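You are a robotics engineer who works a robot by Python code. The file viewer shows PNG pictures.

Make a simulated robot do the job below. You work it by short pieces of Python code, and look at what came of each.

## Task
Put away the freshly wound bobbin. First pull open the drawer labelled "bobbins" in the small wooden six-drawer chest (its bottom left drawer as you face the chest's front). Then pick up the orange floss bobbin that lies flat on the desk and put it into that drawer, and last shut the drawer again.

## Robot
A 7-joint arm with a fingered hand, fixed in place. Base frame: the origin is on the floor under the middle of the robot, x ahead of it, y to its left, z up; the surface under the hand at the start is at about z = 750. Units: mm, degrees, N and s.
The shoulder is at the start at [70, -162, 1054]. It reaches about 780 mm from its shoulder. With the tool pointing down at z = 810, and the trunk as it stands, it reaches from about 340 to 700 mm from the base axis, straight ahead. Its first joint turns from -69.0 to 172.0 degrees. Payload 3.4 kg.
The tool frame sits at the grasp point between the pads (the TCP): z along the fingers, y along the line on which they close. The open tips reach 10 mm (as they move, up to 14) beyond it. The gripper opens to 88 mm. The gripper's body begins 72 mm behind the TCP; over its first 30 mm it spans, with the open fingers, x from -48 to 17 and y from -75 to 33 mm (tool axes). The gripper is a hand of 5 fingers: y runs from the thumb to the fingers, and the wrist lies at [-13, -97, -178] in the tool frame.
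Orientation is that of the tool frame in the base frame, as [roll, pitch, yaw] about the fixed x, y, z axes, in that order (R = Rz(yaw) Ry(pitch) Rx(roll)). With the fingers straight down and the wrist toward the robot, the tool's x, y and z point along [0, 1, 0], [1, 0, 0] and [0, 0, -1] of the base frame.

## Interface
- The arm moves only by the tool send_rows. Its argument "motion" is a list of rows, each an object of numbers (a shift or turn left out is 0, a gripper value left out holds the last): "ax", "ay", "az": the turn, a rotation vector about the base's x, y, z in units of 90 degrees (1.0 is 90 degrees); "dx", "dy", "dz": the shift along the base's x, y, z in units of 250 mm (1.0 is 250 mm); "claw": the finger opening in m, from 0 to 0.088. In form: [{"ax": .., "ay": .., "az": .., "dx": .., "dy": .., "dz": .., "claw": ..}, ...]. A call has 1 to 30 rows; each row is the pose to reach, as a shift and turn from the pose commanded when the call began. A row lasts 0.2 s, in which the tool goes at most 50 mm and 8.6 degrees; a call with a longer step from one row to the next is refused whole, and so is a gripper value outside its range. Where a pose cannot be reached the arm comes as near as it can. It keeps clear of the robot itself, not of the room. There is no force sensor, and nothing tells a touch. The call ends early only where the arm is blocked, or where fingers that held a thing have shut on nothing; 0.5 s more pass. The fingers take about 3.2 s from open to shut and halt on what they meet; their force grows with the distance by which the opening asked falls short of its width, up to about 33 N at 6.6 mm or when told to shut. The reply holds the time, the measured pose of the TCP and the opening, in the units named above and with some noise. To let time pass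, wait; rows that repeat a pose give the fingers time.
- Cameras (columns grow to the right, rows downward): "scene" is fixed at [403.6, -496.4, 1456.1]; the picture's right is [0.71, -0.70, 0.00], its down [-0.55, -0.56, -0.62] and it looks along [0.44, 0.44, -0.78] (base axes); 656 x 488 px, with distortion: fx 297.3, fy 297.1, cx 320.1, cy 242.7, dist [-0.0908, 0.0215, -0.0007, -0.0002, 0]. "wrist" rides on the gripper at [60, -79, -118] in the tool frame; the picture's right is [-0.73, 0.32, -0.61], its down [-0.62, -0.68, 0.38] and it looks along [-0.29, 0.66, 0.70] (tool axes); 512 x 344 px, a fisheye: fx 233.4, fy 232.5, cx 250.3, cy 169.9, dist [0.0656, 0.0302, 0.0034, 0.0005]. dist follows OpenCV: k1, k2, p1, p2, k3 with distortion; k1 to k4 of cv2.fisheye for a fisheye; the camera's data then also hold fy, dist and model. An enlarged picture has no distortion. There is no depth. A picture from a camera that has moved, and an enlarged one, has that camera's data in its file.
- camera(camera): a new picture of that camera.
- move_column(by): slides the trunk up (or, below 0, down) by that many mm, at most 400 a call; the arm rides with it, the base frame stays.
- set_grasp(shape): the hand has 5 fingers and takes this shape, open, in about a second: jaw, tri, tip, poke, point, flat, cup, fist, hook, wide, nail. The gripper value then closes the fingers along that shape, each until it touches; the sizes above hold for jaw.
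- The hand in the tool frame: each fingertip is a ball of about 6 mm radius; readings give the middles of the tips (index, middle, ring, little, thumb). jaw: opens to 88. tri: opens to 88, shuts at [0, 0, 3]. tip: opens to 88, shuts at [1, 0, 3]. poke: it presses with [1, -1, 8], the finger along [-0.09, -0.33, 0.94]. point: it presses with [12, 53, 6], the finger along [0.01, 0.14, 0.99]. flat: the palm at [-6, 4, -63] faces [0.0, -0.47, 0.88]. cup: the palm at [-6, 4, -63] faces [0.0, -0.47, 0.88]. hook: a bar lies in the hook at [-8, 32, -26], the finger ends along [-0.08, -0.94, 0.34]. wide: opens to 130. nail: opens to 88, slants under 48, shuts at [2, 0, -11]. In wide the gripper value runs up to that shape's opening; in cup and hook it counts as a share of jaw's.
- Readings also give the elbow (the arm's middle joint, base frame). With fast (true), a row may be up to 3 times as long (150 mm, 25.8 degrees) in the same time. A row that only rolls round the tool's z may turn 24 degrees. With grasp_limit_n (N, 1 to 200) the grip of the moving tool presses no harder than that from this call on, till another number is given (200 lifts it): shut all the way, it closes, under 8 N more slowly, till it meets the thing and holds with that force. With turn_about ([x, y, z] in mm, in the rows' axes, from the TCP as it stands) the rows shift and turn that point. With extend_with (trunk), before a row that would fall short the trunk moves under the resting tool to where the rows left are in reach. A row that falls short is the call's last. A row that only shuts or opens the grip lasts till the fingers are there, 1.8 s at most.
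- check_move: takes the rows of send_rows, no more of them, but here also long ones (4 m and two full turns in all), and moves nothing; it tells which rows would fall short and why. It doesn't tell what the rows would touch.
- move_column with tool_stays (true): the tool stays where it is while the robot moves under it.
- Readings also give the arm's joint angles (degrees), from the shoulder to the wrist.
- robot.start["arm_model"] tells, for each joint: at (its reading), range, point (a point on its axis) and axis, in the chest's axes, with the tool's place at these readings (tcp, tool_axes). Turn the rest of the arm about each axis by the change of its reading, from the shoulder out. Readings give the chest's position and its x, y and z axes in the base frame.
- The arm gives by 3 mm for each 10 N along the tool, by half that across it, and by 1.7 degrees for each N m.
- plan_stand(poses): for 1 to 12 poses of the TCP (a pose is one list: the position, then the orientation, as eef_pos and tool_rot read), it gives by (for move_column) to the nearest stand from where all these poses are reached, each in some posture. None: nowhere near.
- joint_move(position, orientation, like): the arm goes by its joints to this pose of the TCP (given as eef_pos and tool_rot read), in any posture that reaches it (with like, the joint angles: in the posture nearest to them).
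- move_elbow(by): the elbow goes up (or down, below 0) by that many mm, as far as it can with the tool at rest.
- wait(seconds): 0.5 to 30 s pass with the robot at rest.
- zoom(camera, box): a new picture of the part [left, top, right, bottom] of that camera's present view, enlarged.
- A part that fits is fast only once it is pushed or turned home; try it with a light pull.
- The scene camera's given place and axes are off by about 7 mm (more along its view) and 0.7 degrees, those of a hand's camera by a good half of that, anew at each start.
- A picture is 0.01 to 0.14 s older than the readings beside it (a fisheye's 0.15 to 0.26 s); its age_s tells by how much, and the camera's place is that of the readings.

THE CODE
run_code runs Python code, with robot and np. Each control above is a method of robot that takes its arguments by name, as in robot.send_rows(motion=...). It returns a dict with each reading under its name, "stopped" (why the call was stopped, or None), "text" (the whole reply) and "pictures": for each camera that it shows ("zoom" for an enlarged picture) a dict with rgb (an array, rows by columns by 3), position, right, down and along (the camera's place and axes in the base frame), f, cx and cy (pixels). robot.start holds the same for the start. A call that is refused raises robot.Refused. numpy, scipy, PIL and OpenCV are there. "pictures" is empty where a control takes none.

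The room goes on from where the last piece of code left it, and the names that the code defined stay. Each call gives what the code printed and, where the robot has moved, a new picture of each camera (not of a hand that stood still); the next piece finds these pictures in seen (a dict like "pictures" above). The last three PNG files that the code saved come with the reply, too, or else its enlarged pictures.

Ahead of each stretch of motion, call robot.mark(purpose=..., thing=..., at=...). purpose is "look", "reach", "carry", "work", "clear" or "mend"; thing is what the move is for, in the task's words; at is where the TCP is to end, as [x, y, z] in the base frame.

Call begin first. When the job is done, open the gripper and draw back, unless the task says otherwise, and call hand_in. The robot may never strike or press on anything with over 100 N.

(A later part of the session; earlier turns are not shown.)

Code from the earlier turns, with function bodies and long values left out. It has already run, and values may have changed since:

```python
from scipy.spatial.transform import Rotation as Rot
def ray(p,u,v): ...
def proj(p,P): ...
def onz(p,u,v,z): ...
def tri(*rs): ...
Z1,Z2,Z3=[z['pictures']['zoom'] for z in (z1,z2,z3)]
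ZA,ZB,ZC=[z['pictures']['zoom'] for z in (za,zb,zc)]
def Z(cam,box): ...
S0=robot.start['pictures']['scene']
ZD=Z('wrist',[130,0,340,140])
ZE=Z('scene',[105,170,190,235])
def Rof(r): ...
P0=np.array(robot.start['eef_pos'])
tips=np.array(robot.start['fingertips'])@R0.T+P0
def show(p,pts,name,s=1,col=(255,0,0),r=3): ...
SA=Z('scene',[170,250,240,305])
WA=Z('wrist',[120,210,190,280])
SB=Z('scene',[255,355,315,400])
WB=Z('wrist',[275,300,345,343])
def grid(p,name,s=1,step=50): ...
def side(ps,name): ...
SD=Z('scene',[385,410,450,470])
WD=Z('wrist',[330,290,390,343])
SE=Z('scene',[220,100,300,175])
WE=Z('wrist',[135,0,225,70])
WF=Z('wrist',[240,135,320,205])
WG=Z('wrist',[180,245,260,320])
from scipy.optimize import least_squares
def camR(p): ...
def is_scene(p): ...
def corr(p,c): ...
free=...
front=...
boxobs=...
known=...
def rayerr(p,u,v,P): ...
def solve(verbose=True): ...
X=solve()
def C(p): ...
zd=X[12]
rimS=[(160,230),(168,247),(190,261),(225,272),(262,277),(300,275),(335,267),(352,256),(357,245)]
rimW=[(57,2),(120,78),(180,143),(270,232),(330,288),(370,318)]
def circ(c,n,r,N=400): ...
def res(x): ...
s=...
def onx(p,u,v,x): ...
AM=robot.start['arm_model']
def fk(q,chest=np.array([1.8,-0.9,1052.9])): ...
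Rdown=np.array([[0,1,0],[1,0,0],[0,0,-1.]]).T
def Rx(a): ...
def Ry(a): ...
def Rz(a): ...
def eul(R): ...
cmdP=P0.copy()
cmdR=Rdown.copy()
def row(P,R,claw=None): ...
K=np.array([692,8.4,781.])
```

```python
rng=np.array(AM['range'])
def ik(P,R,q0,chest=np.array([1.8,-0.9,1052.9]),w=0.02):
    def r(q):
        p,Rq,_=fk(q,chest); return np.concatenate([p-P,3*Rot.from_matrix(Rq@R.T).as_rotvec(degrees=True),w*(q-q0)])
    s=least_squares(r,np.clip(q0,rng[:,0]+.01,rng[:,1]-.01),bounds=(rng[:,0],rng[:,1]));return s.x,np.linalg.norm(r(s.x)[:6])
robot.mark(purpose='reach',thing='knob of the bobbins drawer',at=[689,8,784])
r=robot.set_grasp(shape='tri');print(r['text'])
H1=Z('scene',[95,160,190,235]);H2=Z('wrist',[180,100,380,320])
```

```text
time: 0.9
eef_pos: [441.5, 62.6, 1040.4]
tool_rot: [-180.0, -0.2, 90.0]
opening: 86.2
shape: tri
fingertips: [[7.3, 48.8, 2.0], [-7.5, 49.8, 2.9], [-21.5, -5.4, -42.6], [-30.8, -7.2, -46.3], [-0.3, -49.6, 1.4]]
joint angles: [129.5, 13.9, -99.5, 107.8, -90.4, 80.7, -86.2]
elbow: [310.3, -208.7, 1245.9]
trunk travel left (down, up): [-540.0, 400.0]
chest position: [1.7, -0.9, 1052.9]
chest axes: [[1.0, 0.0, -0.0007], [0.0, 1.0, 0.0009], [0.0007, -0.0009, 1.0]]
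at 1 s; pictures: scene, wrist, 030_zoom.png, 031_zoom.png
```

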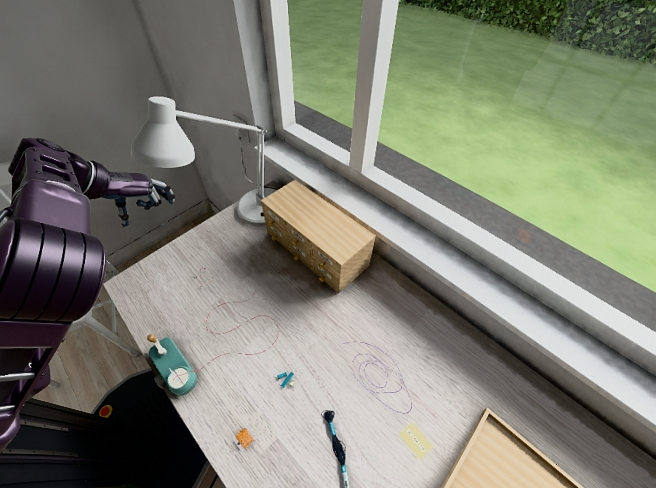

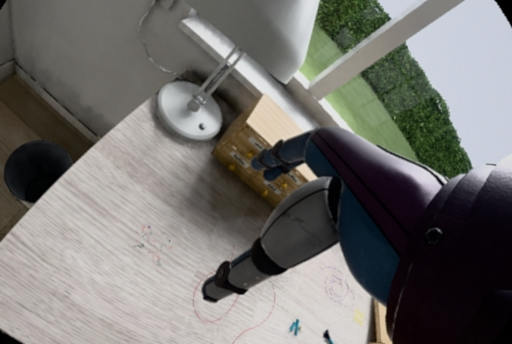

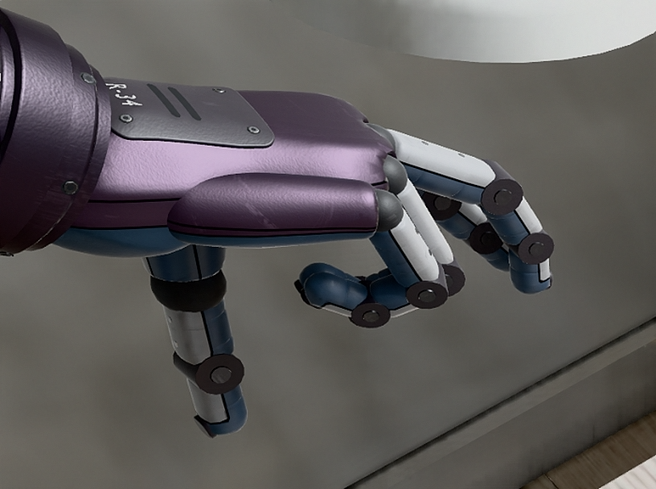

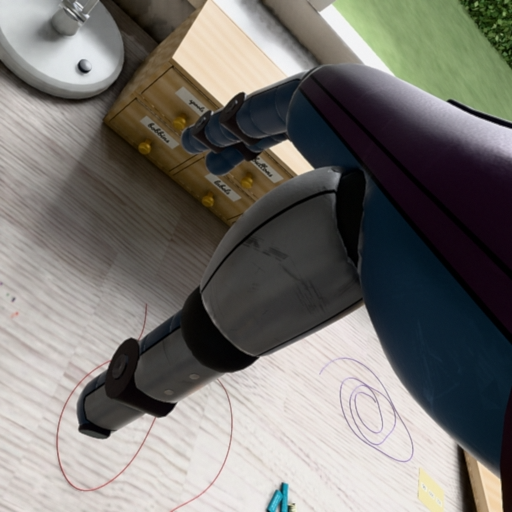

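```python
def pose(r): return np.array(r['eef_pos']),Rof(r['tool_rot'])
def ontoolx(p,u,v,xt,r):
    P,R=pose(r);o,d=ray(p,u,v);o=R.T@(o-P);d=R.T@d;return o+d*(xt-o[0])/d[0]
for nm,(u,v,xt) in {'littleMCP':(385,208,-36),'littlePIP':(427,295,-42),'littleDIP':(370,315,-39),'ringPIP':(447,278,-30),'midPIP':(504,197,-15),'midDIP':(537,247,-14),'ringMCP':(392,173,-22),'thumbIP':(221,372,-8),'thumbMCP':(188,290,0),'thumbtip':(225,420,0),'littletip':(318,282,-31),'wrist':(20,160,-13)}.items(): print(nm,ontoolx(C(H1),u,v,xt,r))
RK=Rz(4)@Ry(-50)@Rz(-90)@Rdown   # tool z 40 deg below horizontal
from scipy.spatial.transform import Slerp
def ease(n):
    t=np.arange(1,n+1)/n; return 0.5*t+0.5*(3*t**2-2*t**3)
def bez(ps,t):
    ps=[np.array(p,float) for p in ps]
    while len(ps)>1: ps=[a*(1-t)+b*t for a,b in zip(ps,ps[1:])]
    return ps[0]
def slerp(Ra,Rb,t): return Rot.from_rotvec(Rot.from_matrix(Rb@Ra.T).as_rotvec()*t).as_matrix()@Ra
PRE=K+[-62,-2,22]
path=[(bez([cmdP,[455,20,880],[540,0,825],PRE],t),slerp(cmdR,RK,t),86+(32-86)*min(1,t*1.1)) for t in ease(17)]
q=np.array(r['joint angles'])
lampP=np.vstack([circ(np.array([540,162,1080.]),np.array([.36,0,1]),68,60),circ(np.array([548,162,1103.]),np.array([.36,0,1]),68,60)])
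for P,R,c in path:
    q,e=ik(P,R,q);_,_,pts=fk(q)
    cam=P+R@[60,-79,-118]
    print(P,q,round(e,1),'elbow',pts[3],'lamp dist cam/wrist',round(np.linalg.norm(lampP-cam,axis=1).min()),round(np.linalg.norm(lampP-pts[5],axis=1).min()))
print(ik(K-5*RK[:,2],RK,q))
print(robot.check_move(motion=[row(*p) for p in path]+[row(K-5*RK[:,2],RK),row(K-5*RK[:,2]+[-95,0,0],RK)])['text'])
```

```text
littleMCP [-36.    17.19 -64.55]
littlePIP [-42.    13.84 -35.56]
littleDIP [-39.    -2.41 -36.19]
ringPIP [-30.    22.78 -28.68]
midPIP [-15.    51.89 -34.8 ]
midDIP [-14.    53.77 -11.45]
ringMCP [-22.    25.63 -64.45]
thumbIP [ -8.   -43.95 -18.91]
thumbMCP [  0.   -37.5  -43.68]
thumbtip [  0.   -51.39   3.46]
littletip [-31.    -8.71 -48.61]
wrist [ -13.    -51.15 -109.01]
[ 443.14   58.55 1024.4 ] [ 128.63   14.44 -101.13  111.09  -93.57   80.12  -80.02] 0.0 elbow [ 313.5  -211.45 1240.13] lamp dist cam/wrist 123 188
[ 445.93   53.29 1004.93] [ 127.24   14.77 -103.22  114.47  -97.85   79.83  -72.38] 0.0 elbow [ 318.31 -213.41 1233.17] lamp dist cam/wrist 116 184
[450.19  47.4  983.38] [ 125.32   14.8  -105.61  117.55 -102.89   80.18  -63.76] 0.0 elbow [ 324.77 -213.91 1223.8 ] lamp dist cam/wrist 111 181
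[456.22  41.19 960.86] [ 123.12   14.42 -108.49  119.93 -108.26   81.    -54.55] 0.0 elbow [ 332.08 -212.3  1212.91] lamp dist cam/wrist 108 177
[464.18  34.94 938.35] [ 121.79   13.17 -112.82  121.27 -113.1    81.    -44.65] 0.0 elbow [ 337.54 -206.33 1205.52] lamp dist cam/wrist 109 176
[474.14  28.92 916.68] [ 120.5    11.23 -117.51  121.39 -117.35   81.    -34.58] 0.0 elbow [ 342.96 -196.93 1198.24] lamp dist cam/wrist 113 176
[486.05  23.34 896.47] [ 119.11    8.77 -122.14  120.22 -120.67   81.    -24.76] 0.0 elbow [ 348.3  -184.78 1190.36] lamp dist cam/wrist 118 178
[499.68  18.37 878.17] [ 117.48    6.02 -126.32  117.8  -122.88   81.    -15.62] 0.0 elbow [ 353.43 -171.13 1181.21] lamp dist cam/wrist 124 180
[514.75  14.15 862.04] [ 115.57    3.28 -129.83  114.26 -123.97   81.     -7.54] 0.0 elbow [ 358.19 -157.4  1170.44] lamp dist cam/wrist 130 181
[530.84  10.77 848.17] [ 113.37    0.75 -132.57  109.78 -124.1    81.     -0.74] 0.0 elbow [ 362.44 -144.63 1158.19] lamp dist cam/wrist 135 182
[547.47   8.23 836.54] [ 110.96   -1.49 -134.56  104.54 -123.52   81.      4.71] 0.0 elbow [ 366.03 -133.26 1144.85] lamp dist cam/wrist 139 183
[564.13   6.52 827.  ] [ 108.43   -3.45 -135.92   98.75 -122.49   81.      8.88] 0.0 elbow [ 368.87 -123.2  1130.95] lamp dist cam/wrist 141 183
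[580.3    5.56 819.35] [ 105.88   -5.2  -136.77   92.59 -121.22   81.     11.91] 0.0 elbow [ 370.9  -114.16 1116.93] lamp dist cam/wrist 142 183
[595.44   5.23 813.36] [ 103.35   -6.8  -137.24   86.27 -119.89   81.     13.96] 0.0 elbow [ 372.07 -105.83 1103.18] lamp dist cam/wrist 142 183
[609.07   5.38 808.78] [ 100.94   -8.28 -137.43   80.02 -118.64   81.     15.18] 0.0 elbow [ 372.43  -98.07 1090.09] lamp dist cam/wrist 142 183
[620.73   5.83 805.39] [  98.72   -9.63 -137.44   74.16 -117.58   81.     15.76] 0.0 elbow [ 372.08  -90.97 1078.12] lamp dist cam/wrist 143 183
[630.    6.4 803. ] [  96.8   -10.79 -137.34   69.05 -116.79   81.     15.87] 0.0 elbow [ 371.25  -84.84 1067.88] lamp dist cam/wrist 143 183
(array([  85.42,  -16.25, -138.36,   38.66, -116.61,   72.  ,   -0.82]), np.float64(0.021842108654687737))
every row is in reach
fingertips at the last pose, as now bent (base frame): [[602.0, -40.0, 789.0], [594.0, -41.0, 777.0], [547.0, 11.0, 795.0], [536.0, 12.0, 791.0], [590.0, 58.0, 784.0]]
at 1 s; pictures: scene, wrist
```

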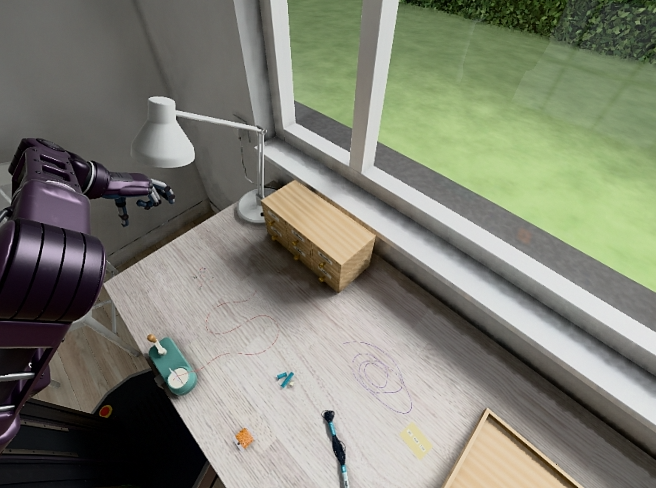

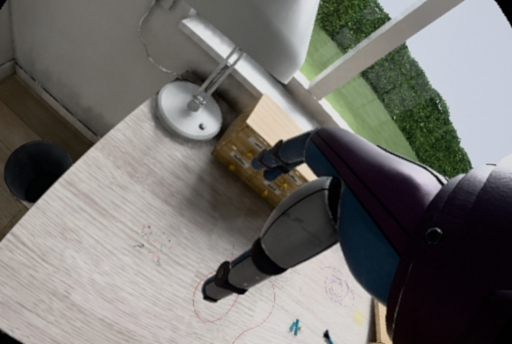

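```python
def send(path,**kw):
    global cmdP,cmdR,last
    rows=[row(*p) for p in path]
    r=robot.send_rows(motion=rows,**kw);last=r
    print(r['text'])
    if r['stopped'] is None: cmdP=np.array(path[-1][0],float);cmdR=path[-1][1]
    else:
        print('STOPPED',r['stopped']);cmdP,cmdR=pose(r)
    P,R=pose(r);print('err',P-cmdP,Rot.from_matrix(R@cmdR.T).as_rotvec(degrees=True))
    return r
def tipsW(r):
    P,R=pose(r);return np.array(r['fingertips'])@R.T+P
robot.mark(purpose='reach',thing='knob of the bobbins drawer',at=[689,8,784])
r1=send(path)
W1=robot.camera(camera='wrist')['pictures']['wrist']
print(proj(C(W1),K),proj(C(W1),tipsW(r1)))
```

```text
time: 5.5
eef_pos: [629.1, 7.8, 802.8]
tool_rot: [-179.9, -50.1, 3.8]
opening: 31.3
shape: tri
fingertips: [[7.3, 21.7, 4.3], [-8.4, 22.2, 3.3], [-20.8, -5.3, -47.0], [-31.1, -6.5, -51.7], [0.0, -22.7, 1.7]]
joint angles: [96.5, -10.9, -137.1, 68.9, -117.1, 81.4, 16.0]
elbow: [374.3, -84.4, 1067.2]
joints allow a turn about the tool's z of: [220.0, -20.0]
trunk travel left (down, up): [-540.0, 400.0]
chest position: [1.5, 0.7, 1054.5]
chest axes: [[1.0, 0.0, -0.0011], [0.0, 1.0, 0.0005], [0.0011, -0.0005, 1.0]]
err [-0.9  1.4 -0.2] [ 0.07 -0.1  -0.12]
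[[182.13 215.74]] [[243.81 189.75]
 [260.53 201.52]
 [321.03 225.52]
 [338.51 234.84]
 [230.48 248.26]]
at 6 s; pictures: scene, wrist
```

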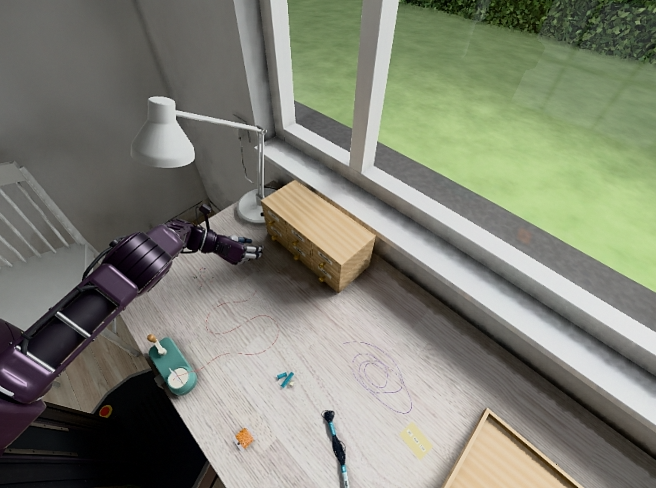

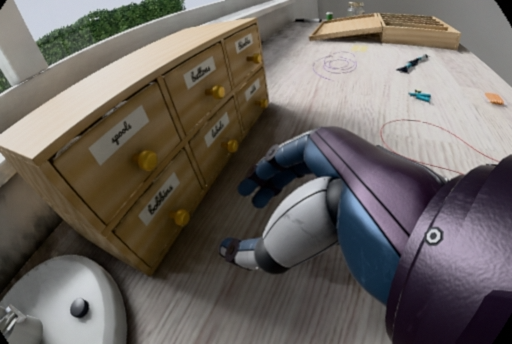

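```python
W1a=Z('wrist',[100,130,280,290]);S1a=Z('scene',[228,212,308,272]);S1b=Z('scene',[160,180,290,280])
kn=np.array([K,[692.66,8.66,846],[692.9,-91.9,780.9]])
show(C(W1a),np.vstack([kn,tipsW(r1),[706.27,61.4,zd]]),'a.png',2);show(C(S1a),np.vstack([kn,tipsW(r1)]),'b.png',2);show(C(S1b),[W1['position']],'c.png',2)
```

```text
at 6 s; pictures: a.png, b.png, c.png
```

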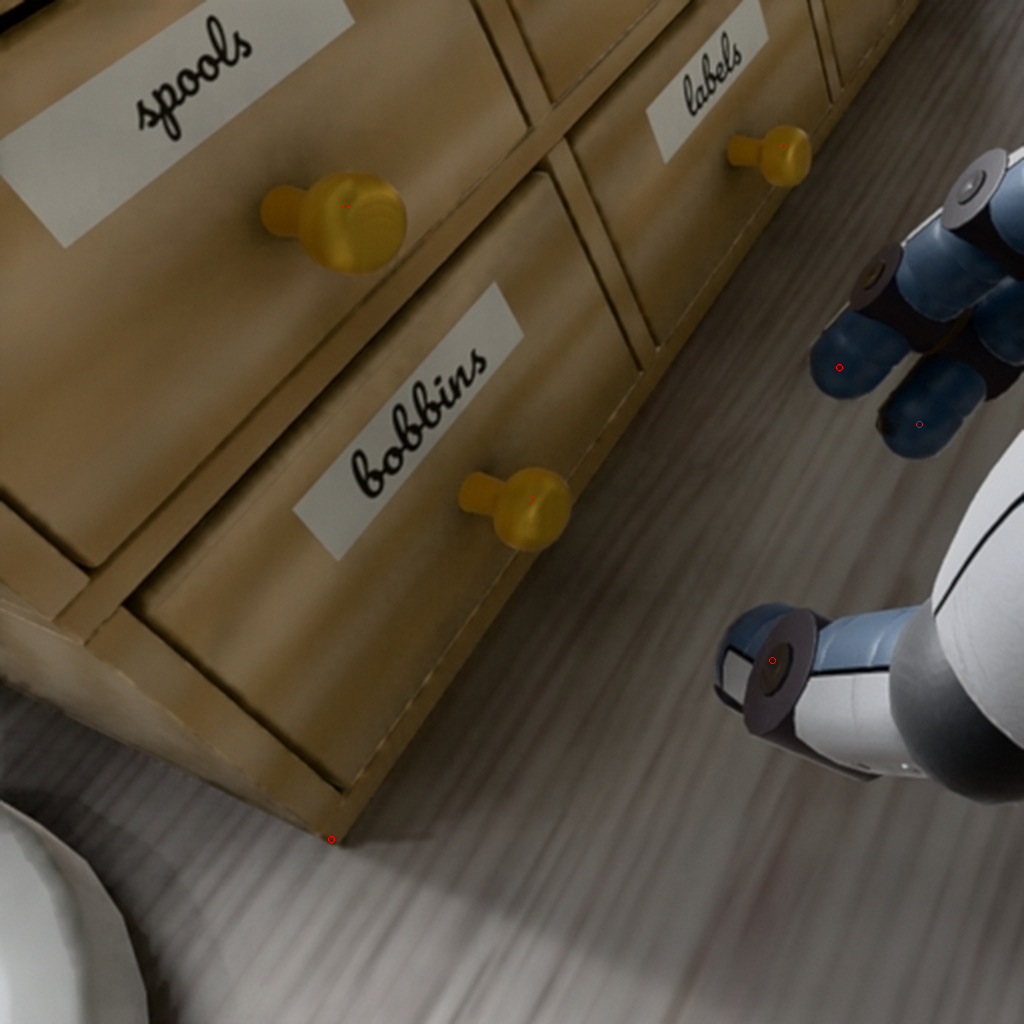

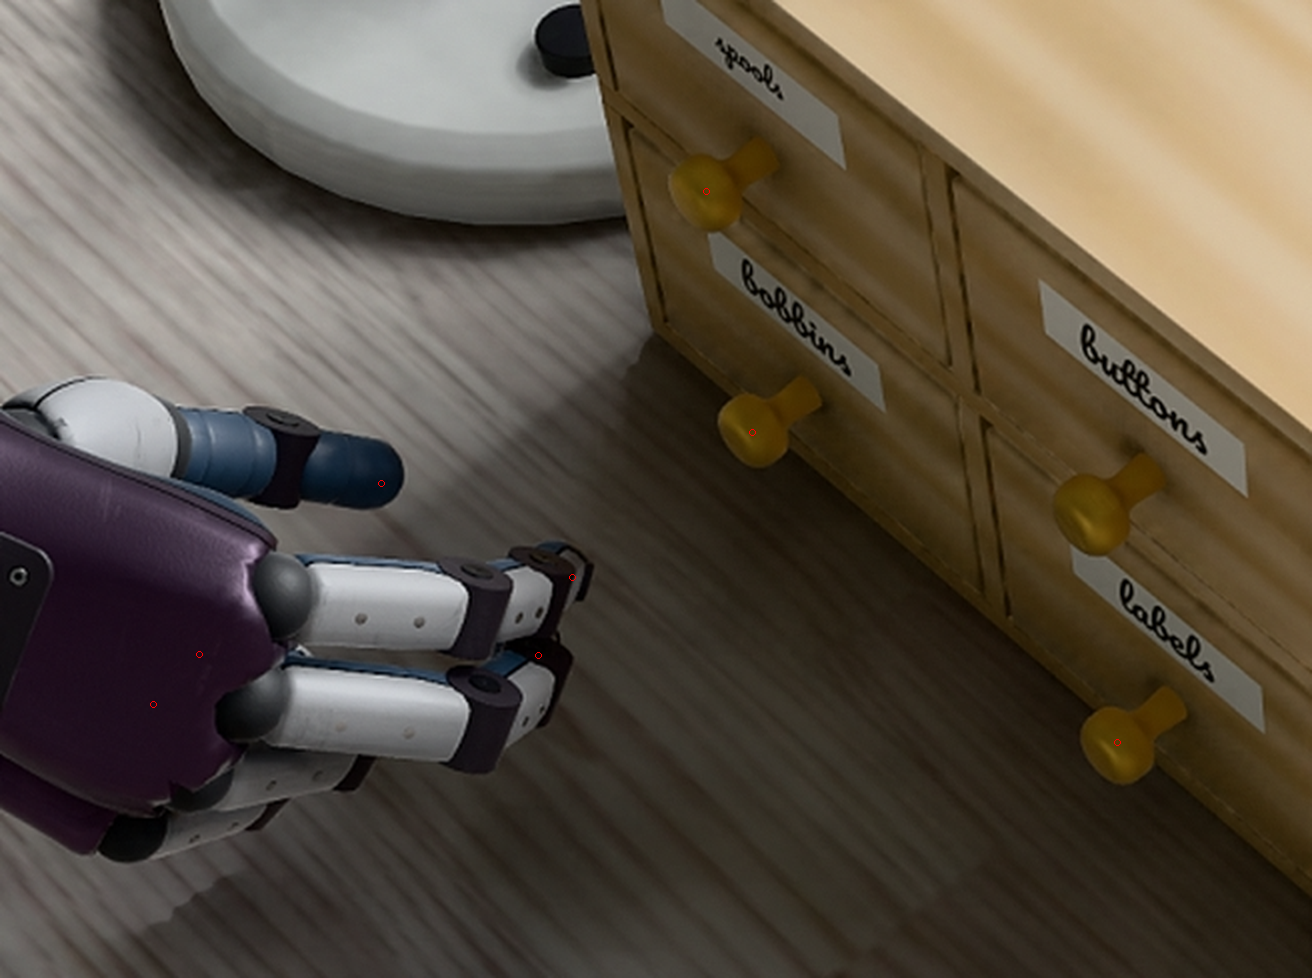

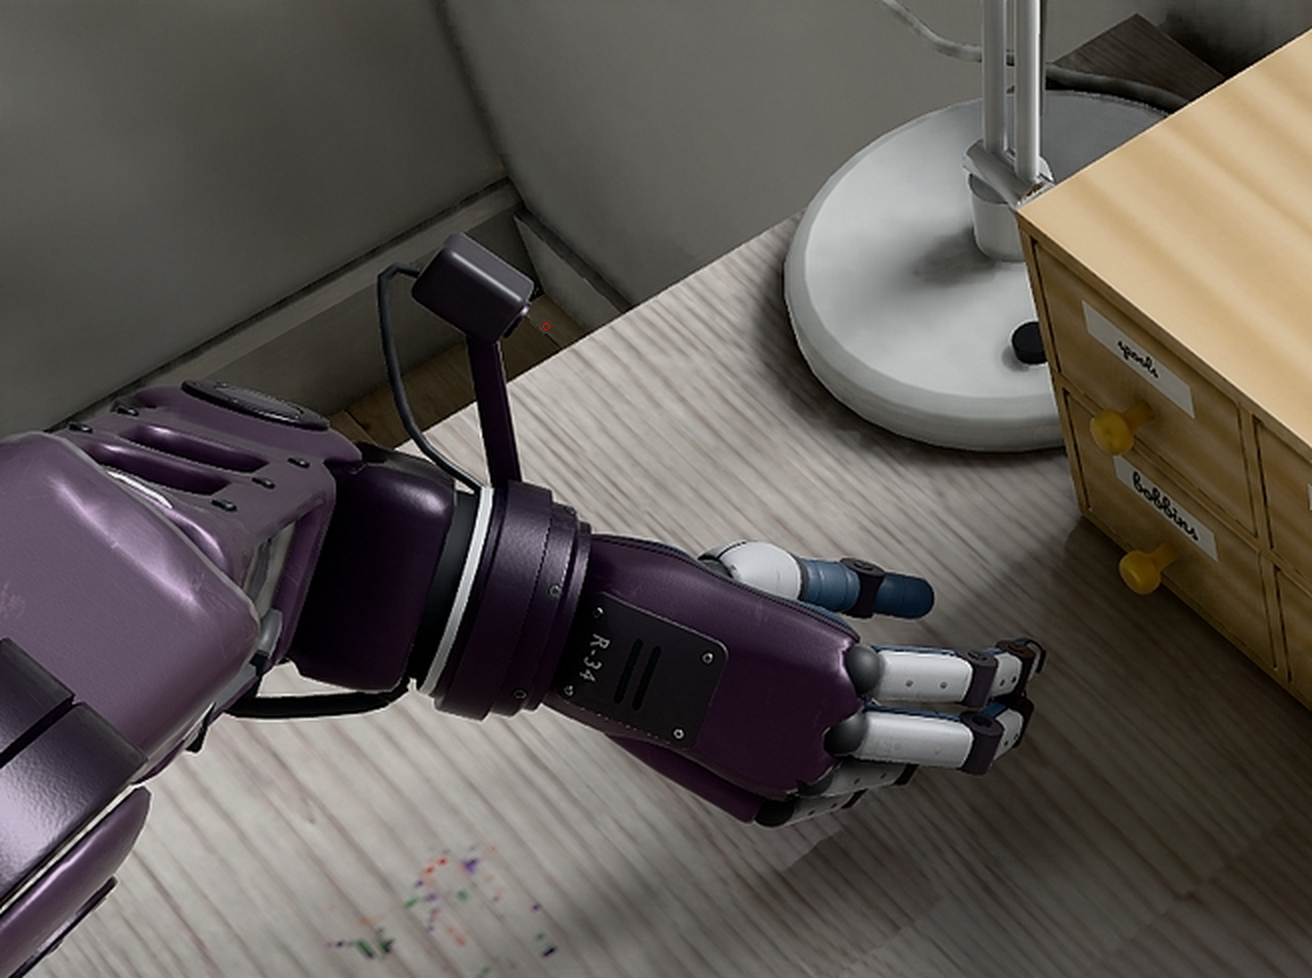

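```python
def h(u,v): return ((u+.5)/2-.5,(v+.5)/2-.5)
free['kb'][0].append((W1a,*h(532,509)));free['ks'][0].append((W1a,*h(352,223)));free['kl'][0].append((W1a,*h(786,156)))
free['kb'][0].append((S1a,*h(753,430)));free['ks'][0].append((S1a,*h(705,193)));free['kl'][0].append((S1a,*h(1118,744)))
front['lb1'].append((W1a,*h(525,334)));front['lb2'].append((W1a,*h(496,282)));front['ls2'].append((W1a,*h(65,248)))
front['lb3']=[(W1a,*h(293,510)),(ZC,208,232),(S1a,*h(707,226))]
front['lb4']=[(W1a,*h(337,561)),(ZC,183,252),(S1a,*h(714,270))]
boxobs.append(((0,0,0),W1a,*h(337,848)))
t1=tipsW(r1)
known+= [(t1[0],W1a,*h(845,364),1.5),(t1[1],W1a,*h(916,423),1.5),(t1[4],S1a,*h(370,473),2)]
X=solve();zd=X[12]
W1b=Z('wrist',[470,75,511,120]);W1c=Z('wrist',[395,75,445,120]);W1d=Z('wrist',[335,25,385,70])
```

```text
cost 11.398102107983423 scene [ -4.7   -1.48 -10.64   0.36  -0.28   0.06] wrist [ 0.61 -3.13 -1.59  0.26 -0.1  -0.05]
zd,bx,by,yaw,D,W,H [751.74 707.76  61.95   0.05 127.82 310.29 136.44] [1.36 1.19 0.91 0.25 0.94 1.36 0.88]
m1 [483.18  88.13 751.78] [0.92 0.81 1.39]
m2 [481.15  28.13 751.76] [0.81 0.81 1.38]
m3 [441.49  32.44 751.73] [0.82 0.85 1.38]
m4 [445.95  83.38 751.74] [0.91 0.84 1.39]
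m5 [494.36  53.71 751.75] [0.86 0.8  1.38]
t1 [ 471.9  -315.68  755.68] [1.1  1.65 1.53]
t2 [ 448.51 -319.57  754.99] [1.1  1.68 1.54]
t3 [ 443.13 -327.76  754.05] [1.12 1.71 1.55]
y1 [ 592.4  -573.32  752.02] [1.97 2.62 1.39]
y2 [ 553.19 -567.7   751.97] [1.9  2.59 1.39]
y3 [ 544.76 -626.6   752.07] [2.08 2.85 1.39]
y4 [ 583.79 -632.17  752.07] [2.15 2.88 1.39]
sill [872.96 328.49 860.51] [2.3  1.92 1.64]
kb [693.8    8.73 778.02] [1.11 0.88 1.35]
ks [694.03   8.85 843.52] [1.09 0.92 1.12]
kl [694.46 -92.5  777.8 ] [0.98 1.06 1.21]
lb1 [707.22 -16.24 793.27] [1.14 0.96 1.29]
lb2 [707.4  -16.07 806.43] [1.14 0.97 1.24]
ls1 [707.38  33.34 872.  ] [1.24 0.98 1.25]
ls2 [707.35  33.34 858.33] [1.21 0.95 1.12]
lb3 [707.51  33.19 805.84] [1.25 0.91 1.32]
lb4 [707.13  33.47 792.97] [1.25 0.9  1.38]
[[-0.1  -0.26  0.01]
 [ 0.08 -0.17  0.18]
 [-0.25 -0.39  0.01]
 [ 0.64 -0.33  0.3 ]
 [ 0.49  0.43  0.55]
 [-0.15  0.47  0.56]
 [-0.22  0.48  0.56]
 [ 0.13  0.44 -0.28]
 [-0.69 -0.03 -0.28]
 [ 0.07 -0.43 -0.32]]
at 6 s; pictures: 041_zoom.png, 042_zoom.png, 043_zoom.png
```

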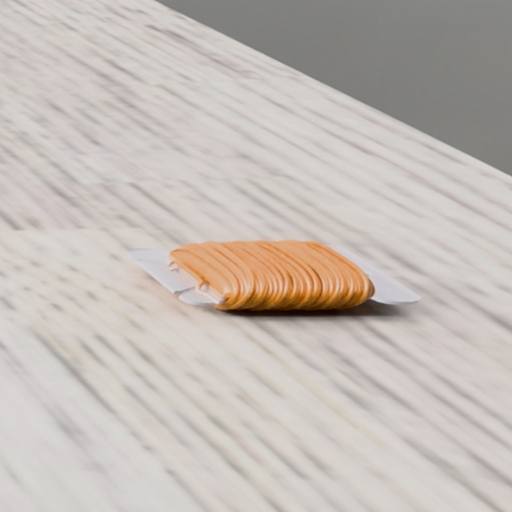

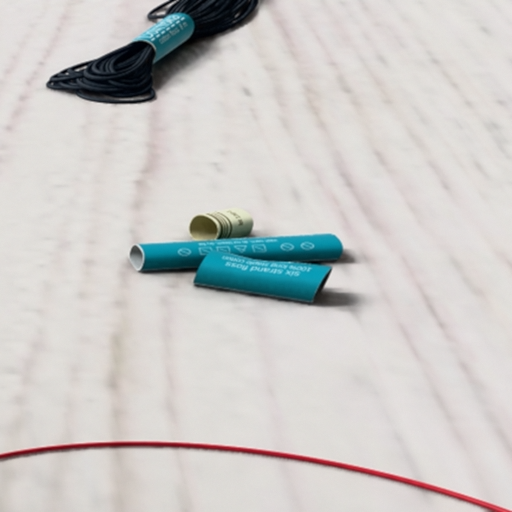

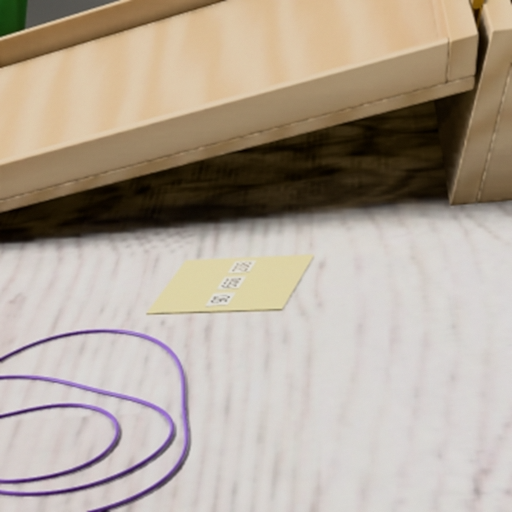

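```python
for n,(u,v) in {'y1':(147,314),'y2':(283,309),'y3':(314,256),'y4':(185,260)}.items(): free[n][0].append((W1d,u,v))
free['t1'][0].append((W1c,184,252));free['t2'][0].append((W1c,308,245))
X=solve();zd=X[12]
def getp(n):
    i=(list(free)+list(front)).index(n);return X[19+3*i:22+3*i].copy()
K=getp('kb')
for yaw,th in((4,40),(2,38),(0,38),(2,36)):
    R=Rz(yaw)@Ry(th-90)@Rz(-90)@Rdown;G=K-R@[0,0,2.7]+[-0.8,0,0]
    q=np.array(r1['joint angles'])
    print(yaw,th,G,[ (ik(G+[d,0,0],R,q)) for d in (0,-100)])
    print(robot.check_move(motion=[row(G,R),row(G+[-50,0,0],R),row(G+[-100,0,0],R)])['text'])
```

```text
cost 12.683715135553701 scene [ -3.8   -1.8  -11.48   0.37  -0.32  -0.  ] wrist [ 0.21 -2.76 -1.98  0.34 -0.07 -0.08]
zd,bx,by,yaw,D,W,H [751.48 708.1   62.3    0.13 128.05 310.72 136.68] [1.26 0.9  0.64 0.19 0.86 1.02 0.78]
m1 [483.19  88.28 751.52] [0.81 0.79 1.29]
m2 [481.23  28.21 751.49] [0.75 0.81 1.28]
m3 [441.51  32.49 751.46] [0.76 0.84 1.29]
m4 [445.92  83.49 751.48] [0.81 0.82 1.29]
m5 [494.42  53.84 751.49] [0.77 0.78 1.29]
t1 [ 472.43 -316.12  754.9 ] [0.81 1.3  1.19]
t2 [ 448.92 -320.02  754.57] [0.84 1.32 1.19]
t3 [ 443.6  -328.26  753.59] [0.85 1.37 1.37]
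y1 [ 593.35 -574.06  751.75] [1.17 2.04 1.29]
y2 [ 553.96 -568.46  751.73] [1.15 2.03 1.28]
y3 [ 545.73 -627.46  751.76] [1.26 2.24 1.3 ]
y4 [ 585.06 -633.12  751.84] [1.28 2.26 1.3 ]
sill [873.17 329.37 860.58] [1.91 1.19 1.62]
kb [694.18   8.97 777.89] [0.85 0.69 1.3 ]
ks [694.42   9.12 843.45] [0.81 0.71 1.1 ]
kl [694.9  -92.45 777.77] [0.72 0.86 1.18]
lb1 [707.64 -16.03 793.18] [0.87 0.76 1.25]
lb2 [707.82 -15.85 806.35] [0.87 0.76 1.21]
ls1 [707.75  33.67 871.94] [0.98 0.75 1.24]
ls2 [707.74  33.68 858.27] [0.93 0.69 1.11]
lb3 [707.88  33.5  805.73] [0.97 0.67 1.28]
lb4 [707.51  33.77 792.84] [0.97 0.67 1.33]
[[-0.03 -0.33  0.12]
 [ 0.14 -0.23  0.28]
 [-0.2  -0.44  0.1 ]
 [ 0.77 -0.37  0.35]
 [ 0.56  0.39  0.51]
 [-0.17  0.42  0.49]
 [-0.23  0.44  0.5 ]
 [-0.03  0.29 -0.25]
 [-0.84 -0.17 -0.24]
 [-0.03 -0.45 -0.37]]
4 40 [691.31   8.83 779.62] [(array([  83.48,  -17.17, -138.18,   34.68, -116.94,   71.1 ,   -2.68]), np.float64(0.02879968506974715)), (array([  98.3 ,  -13.79, -142.6 ,   77.64, -113.71,   81.  ,   26.37]), np.float64(0.0038444388058915505))]
every row is in reach
fingertips at the last pose, as now bent (base frame): [[600.0, -12.0, 783.0], [590.0, -13.0, 772.0], [541.0, 12.0, 794.0], [531.0, 12.0, 790.0], [591.0, 32.0, 779.0]]
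2 38 [691.25   8.9  779.55] [(array([  81.59,  -18.77, -138.72,   30.84, -117.49,   72.  ,   -1.53]), np.float64(0.037638357017794555)), (array([  98.24,  -16.06, -144.92,   76.06, -111.54,   81.  ,   29.12]), np.float64(0.004682430916289908))]
every row is in reach
fingertips at the last pose, as now bent (base frame): [[599.0, -12.0, 783.0], [589.0, -13.0, 772.0], [541.0, 14.0, 792.0], [530.0, 14.0, 787.0], [592.0, 32.0, 779.0]]
0 38 [691.25   8.97 779.55] [(array([  78.72,  -21.18, -138.24,   23.15, -116.84,   72.35,   -4.88]), np.float64(0.07614095310212869)), (array([  98.14,  -17.46, -145.92,   74.  , -108.66,   81.  ,   28.98]), np.float64(0.005009740992063746))]
every row is in reach
fingertips at the last pose, as now bent (base frame): [[598.0, -13.0, 783.0], [588.0, -13.0, 772.0], [541.0, 15.0, 792.0], [531.0, 16.0, 787.0], [592.0, 32.0, 779.0]]
2 36 [691.19   8.9  779.48] [(array([  81.63,  -18.63, -139.7 ,   32.28, -118.83,   72.1 ,    1.71]), np.float64(0.03282905761831059)), (array([  98.17,  -17.  , -146.38,   76.34, -112.08,   81.  ,   31.82]), np.float64(0.00544180936391229))]
every row is in reach
fingertips at the last pose, as now bent (base frame): [[599.0, -12.0, 783.0], [589.0, -13.0, 772.0], [540.0, 14.0, 790.0], [530.0, 14.0, 785.0], [592.0, 32.0, 779.0]]
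at 6 s; pictures: scene, wrist
```

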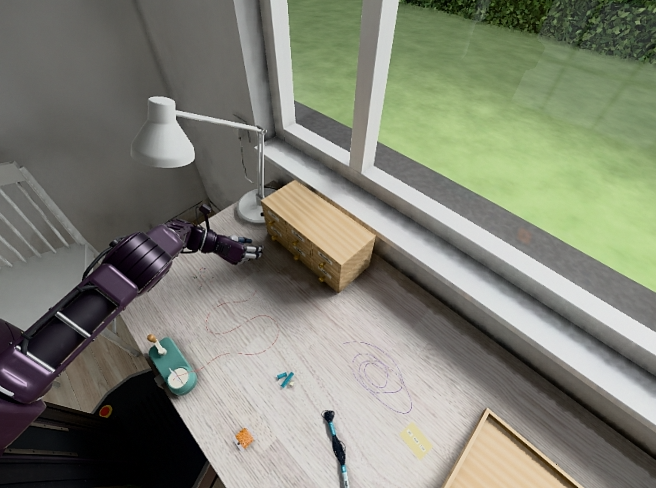

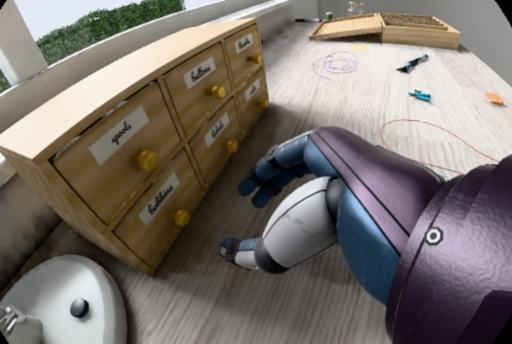

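```python
G=K-RK@[0,0,2.7]+[-0.8,0,0]
Gc=G+[0.2,-0.9,0]
robot.mark(purpose='reach',thing='knob of the bobbins drawer',at=[float(v) for v in G])
path=[(bez([cmdP,Gc+[-25,0,3],Gc],t),RK,32+(26-32)*min(1,t*2.5)) for t in ease(7)]
r2=send(path)
W2a=Z('wrist',[180,160,300,280]);S2a=Z('scene',[245,212,305,262])
t2=tipsW(r2);print(t2,K)
show(C(W2a),np.vstack([K,t2[[0,1,4]]]),'a.png',2);show(C(S2a),np.vstack([K,t2[[0,1,4]]]),'b.png',2)
```

```text
time: 7.5
eef_pos: [692.1, 7.8, 780.4]
tool_rot: [-179.9, -50.1, 3.8]
opening: 26.8
shape: tri
fingertips: [[6.9, 19.2, 2.7], [-7.9, 18.6, 3.3], [-21.1, -5.8, -46.0], [-31.1, -6.5, -51.7], [-0.4, -20.4, 2.4]]
joint angles: [81.4, -15.4, -129.2, 34.4, -126.0, 73.9, -4.4]
elbow: [353.6, -58.1, 993.8]
joints allow a turn about the tool's z of: [20.0, -60.0]
trunk travel left (down, up): [-540.0, 400.0]
chest position: [1.6, 0.7, 1054.0]
chest axes: [[1.0, 0.0, -0.0012], [0.0, 1.0, 0.0004], [0.0012, -0.0004, 1.0]]
err [ 0.59 -0.13  0.78] [ 0.07 -0.1  -0.12]
[[699.88 -10.92 783.94]
 [690.83 -10.92 772.2 ]
 [643.    10.27 793.73]
 [632.19  10.24 789.71]
 [692.3   28.26 778.58]] [694.18   8.97 777.89]
at 8 s; pictures: scene, wrist, a.png, b.png
```

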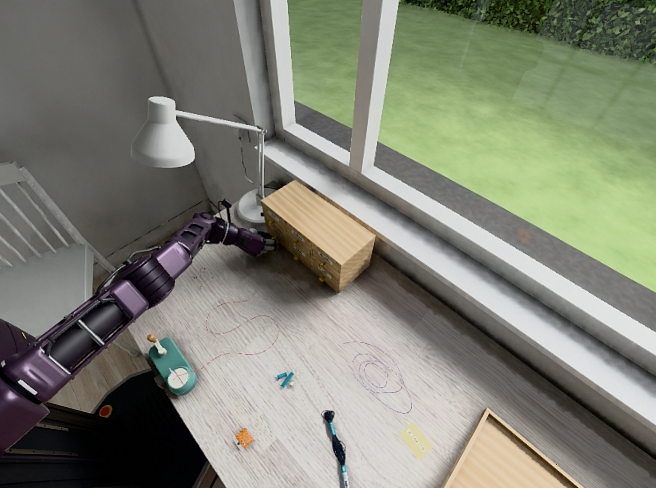

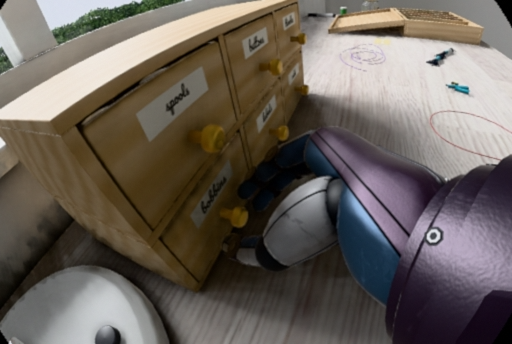

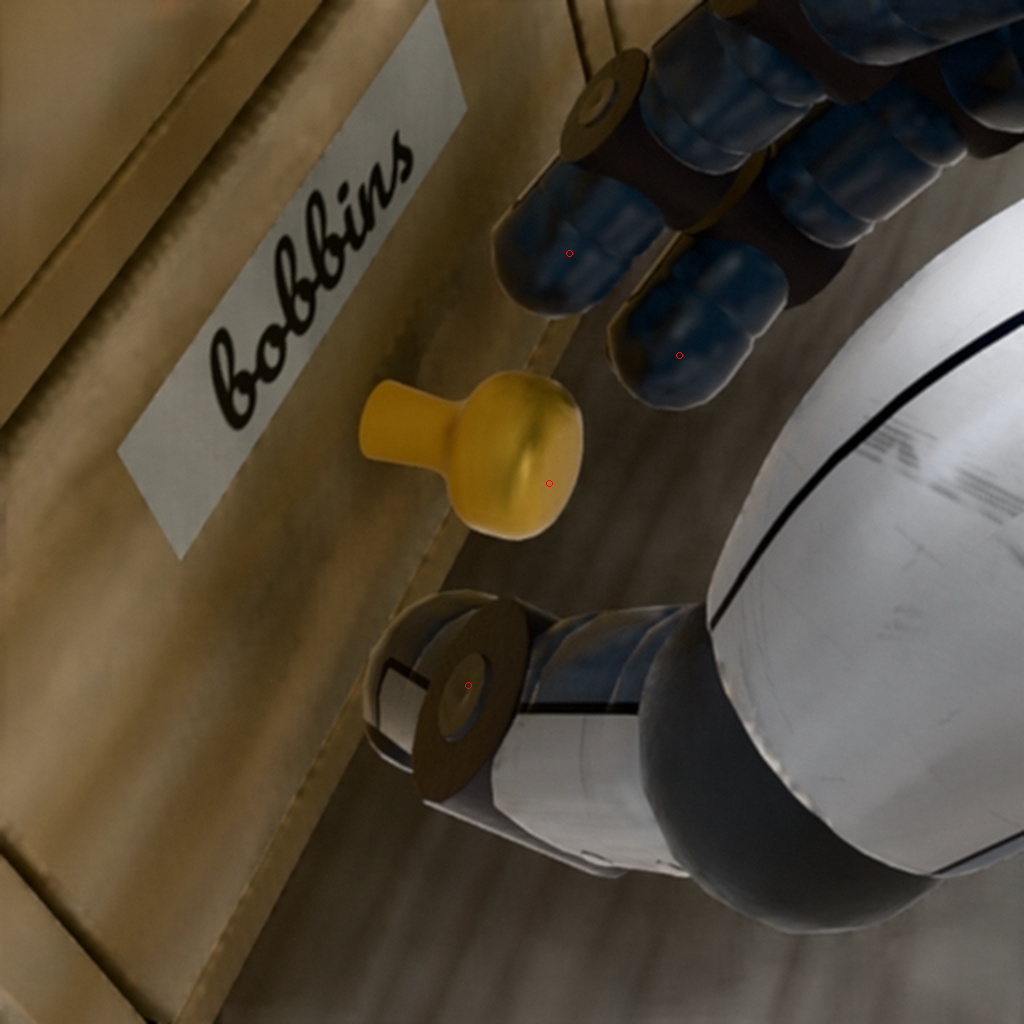

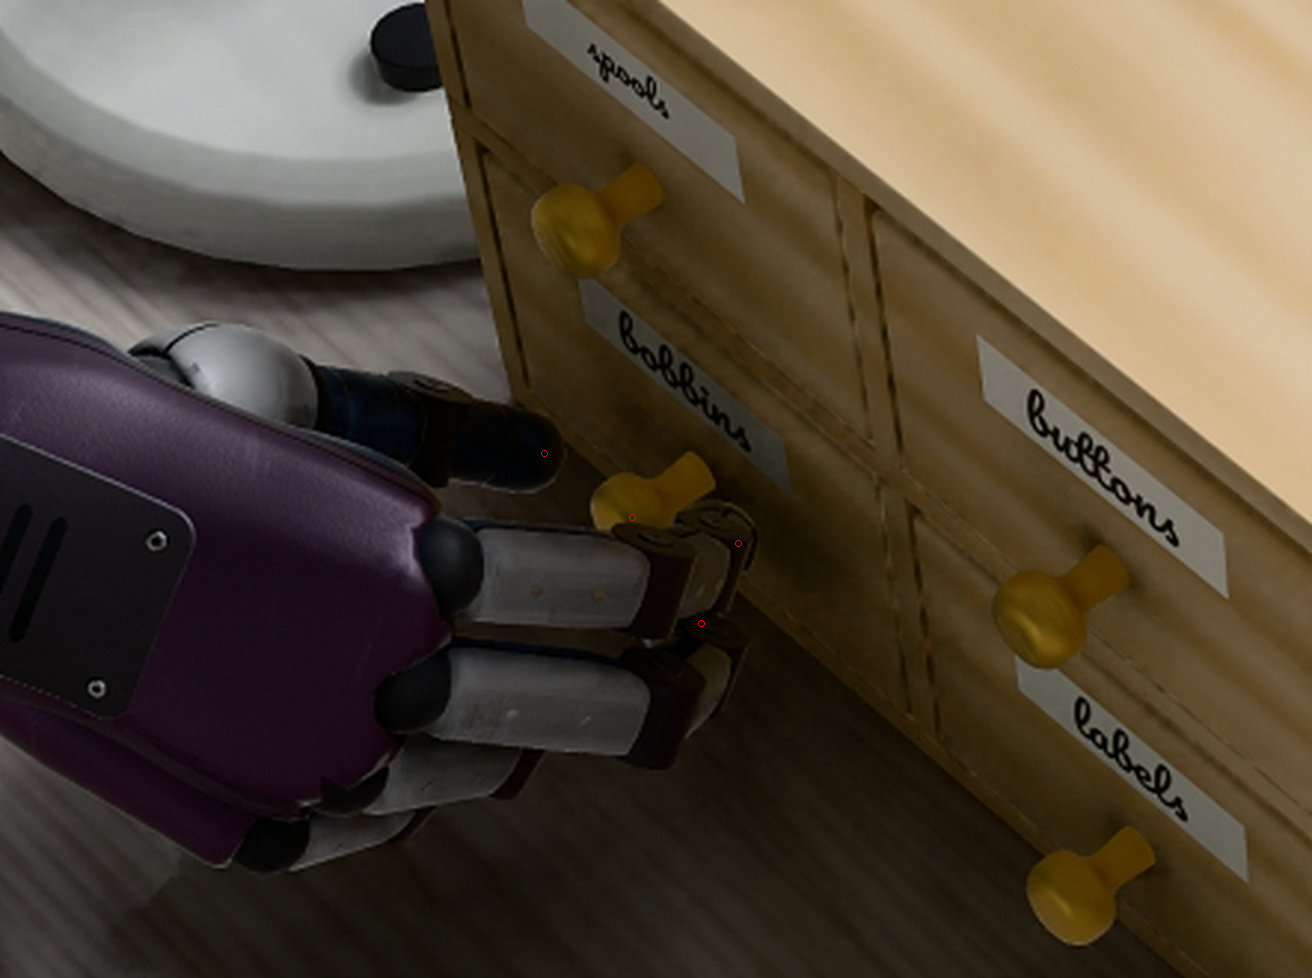

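```python
kk=tri(ray(C(W2a),*h(515,455)),ray(C(S2a),*h(633,519)));print('knob',kk)
print('thumb',tri(ray(C(W2a),*h(455,675)),ray(C(S2a),*h(523,452))))
print('index',tri(ray(C(W2a),*h(558,252)),ray(C(S2a),*h(717,540))))
print('lb3',tri(ray(C(W2a),*h(117,452)),ray(C(S2a),*h(578,272))),getp('lb3'))
print('lb4',tri(ray(C(W2a),*h(181,561)),ray(C(S2a),*h(586,326))),getp('lb4'))
print('lb1',tri(ray(C(W2a),*h(468,108)),ray(C(S2a),*h(791,497))),getp('lb1'))
for i in range(4):
    c=robot.camera(camera='wrist');print(c['text'][:200],c['pictures']['wrist']['position'],c['pictures']['wrist']['along'])
print(W2a['position'],pose(r2)[0]+pose(r2)[1]@[60,-79,-118])
W2b=Z('wrist',[110,50,330,300]);show(C(W2b),np.vstack([getp(n) for n in('kb','ks','kl','lb1','lb2','lb3','lb4','ls1','ls2')]+[[X[13],X[14],zd]]),'a.png',2)
```

```text
knob (array([695.54,   8.34, 779.31]), [1.9, 1.9])
thumb (array([690.65,  29.27, 781.42]), [1.6, 1.6])
index (array([698.52,  -8.95, 785.87]), [1.3, 1.3])
lb3 (array([708.53,  32.66, 807.4 ]), [2.0, 2.0]) [707.88  33.5  805.73]
lb4 (array([708.19,  32.98, 794.57]), [1.8, 1.8]) [707.51  33.77 792.84]
lb1 (array([708.59, -16.15, 794.49]), [1.8, 1.8]) [707.64 -16.03 793.18]
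taken [634.5  83.9 901.9] [ 0.39 -0.63 -0.67]
taken [634.5  83.9 901.9] [ 0.39 -0.63 -0.67]
taken [634.5  83.9 901.9] [ 0.39 -0.63 -0.67]
taken [634.5  83.9 901.9] [ 0.39 -0.63 -0.67]
[634.5  83.9 901.9] [634.85  82.96 902.21]
at 8 s; pictures: a.png
```

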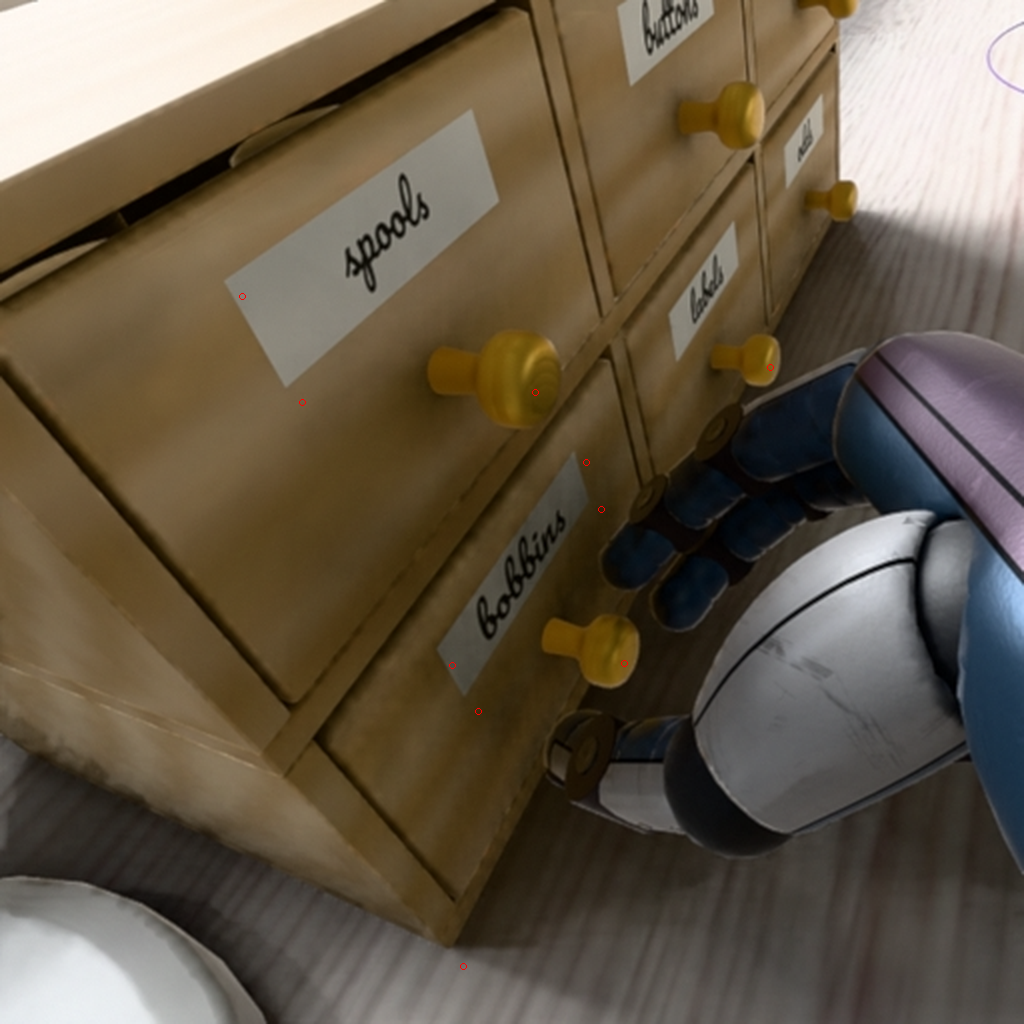

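```python
Gc2=cmdP+[2.3,0.2,-1.0]
r3=send([(Gc2,RK,22),(Gc2,RK,0)],grasp_limit_n=10)
t3=tipsW(r3);print(t3)
W3a=Z('wrist',[180,160,300,280]);S3a=Z('scene',[245,212,305,262])
```

```text
time: 9.4
eef_pos: [693.0, 9.3, 778.8]
tool_rot: [-179.9, -50.1, 3.7]
opening: 9.4
shape: tri
fingertips: [[7.3, 10.3, 2.9], [-7.3, 10.1, 3.4], [-20.9, -6.2, -50.3], [-30.3, -6.7, -54.8], [0.8, -8.6, 1.7]]
joint angles: [80.7, -16.0, -129.2, 32.6, -125.9, 73.4, -5.2]
elbow: [355.7, -52.2, 987.9]
joints allow a turn about the tool's z of: [10.0, -60.0]
trunk travel left (down, up): [-540.0, 400.0]
chest position: [1.7, 0.7, 1054.0]
chest axes: [[1.0, 0.0, -0.0013], [0.0, 1.0, 0.0005], [0.0013, -0.0005, 1.0]]
err [-0.81  1.17  0.18] [ 0.07 -0.1  -0.22]
[[700.57  -0.53 782.53]
 [691.59  -0.91 771.01]
 [640.71  12.04 795.04]
 [631.22  11.92 790.71]
 [694.25  18.   778.33]]
at 9 s; pictures: scene, wrist, 059_zoom.png, 060_zoom.png
```

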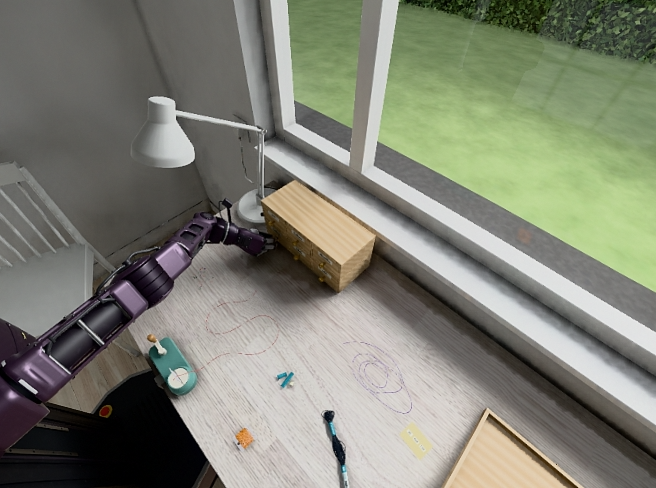

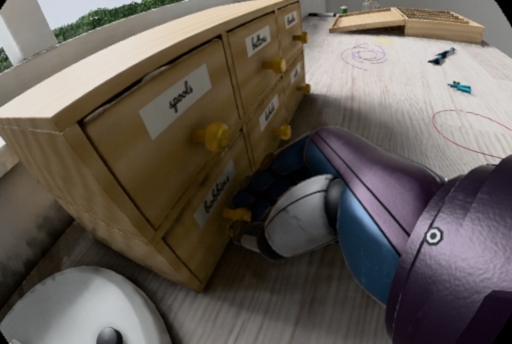

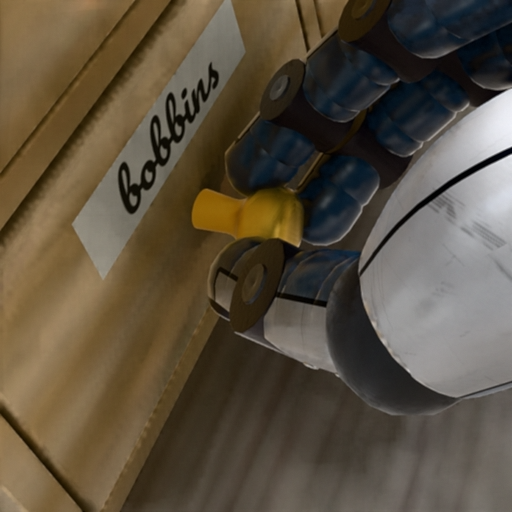

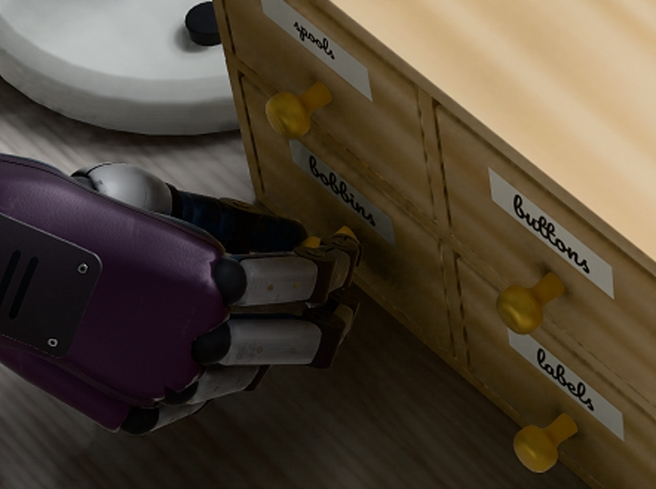

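```python
Ggrip=cmdP.copy()
robot.mark(purpose='work',thing='bobbins drawer: pull open',at=[float(v) for v in Ggrip+[-75,0,0]])
r4=send([(Ggrip+[-75*t,0,0],RK) for t in ease(10)])
W4a=Z('wrist',[70,110,290,320]);S4a=Z('scene',[228,195,318,272])
```

```text
time: 11.8
eef_pos: [618.0, 8.7, 779.8]
tool_rot: [179.9, -50.2, 3.9]
opening: 8.9
shape: tri
fingertips: [[7.1, 8.6, 3.3], [-8.6, 8.8, 2.8], [-21.4, -3.4, -54.1], [-31.3, -5.8, -59.0], [0.8, -8.6, 1.7]]
joint angles: [94.5, -12.2, -139.3, 69.4, -117.4, 81.2, 19.4]
elbow: [367.3, -77.9, 1053.0]
joints allow a turn about the tool's z of: [210.0, -10.0]
trunk travel left (down, up): [-540.0, 400.0]
chest position: [0.7, -0.9, 1052.0]
chest axes: [[1.0, 0.0, -0.0011], [0.0, 1.0, 0.0005], [0.0011, -0.0005, 1.0]]
err [-0.81  0.57  1.18] [-0.05 -0.2  -0.18]
at 12 s; pictures: scene, wrist, 063_zoom.png, 064_zoom.png
```

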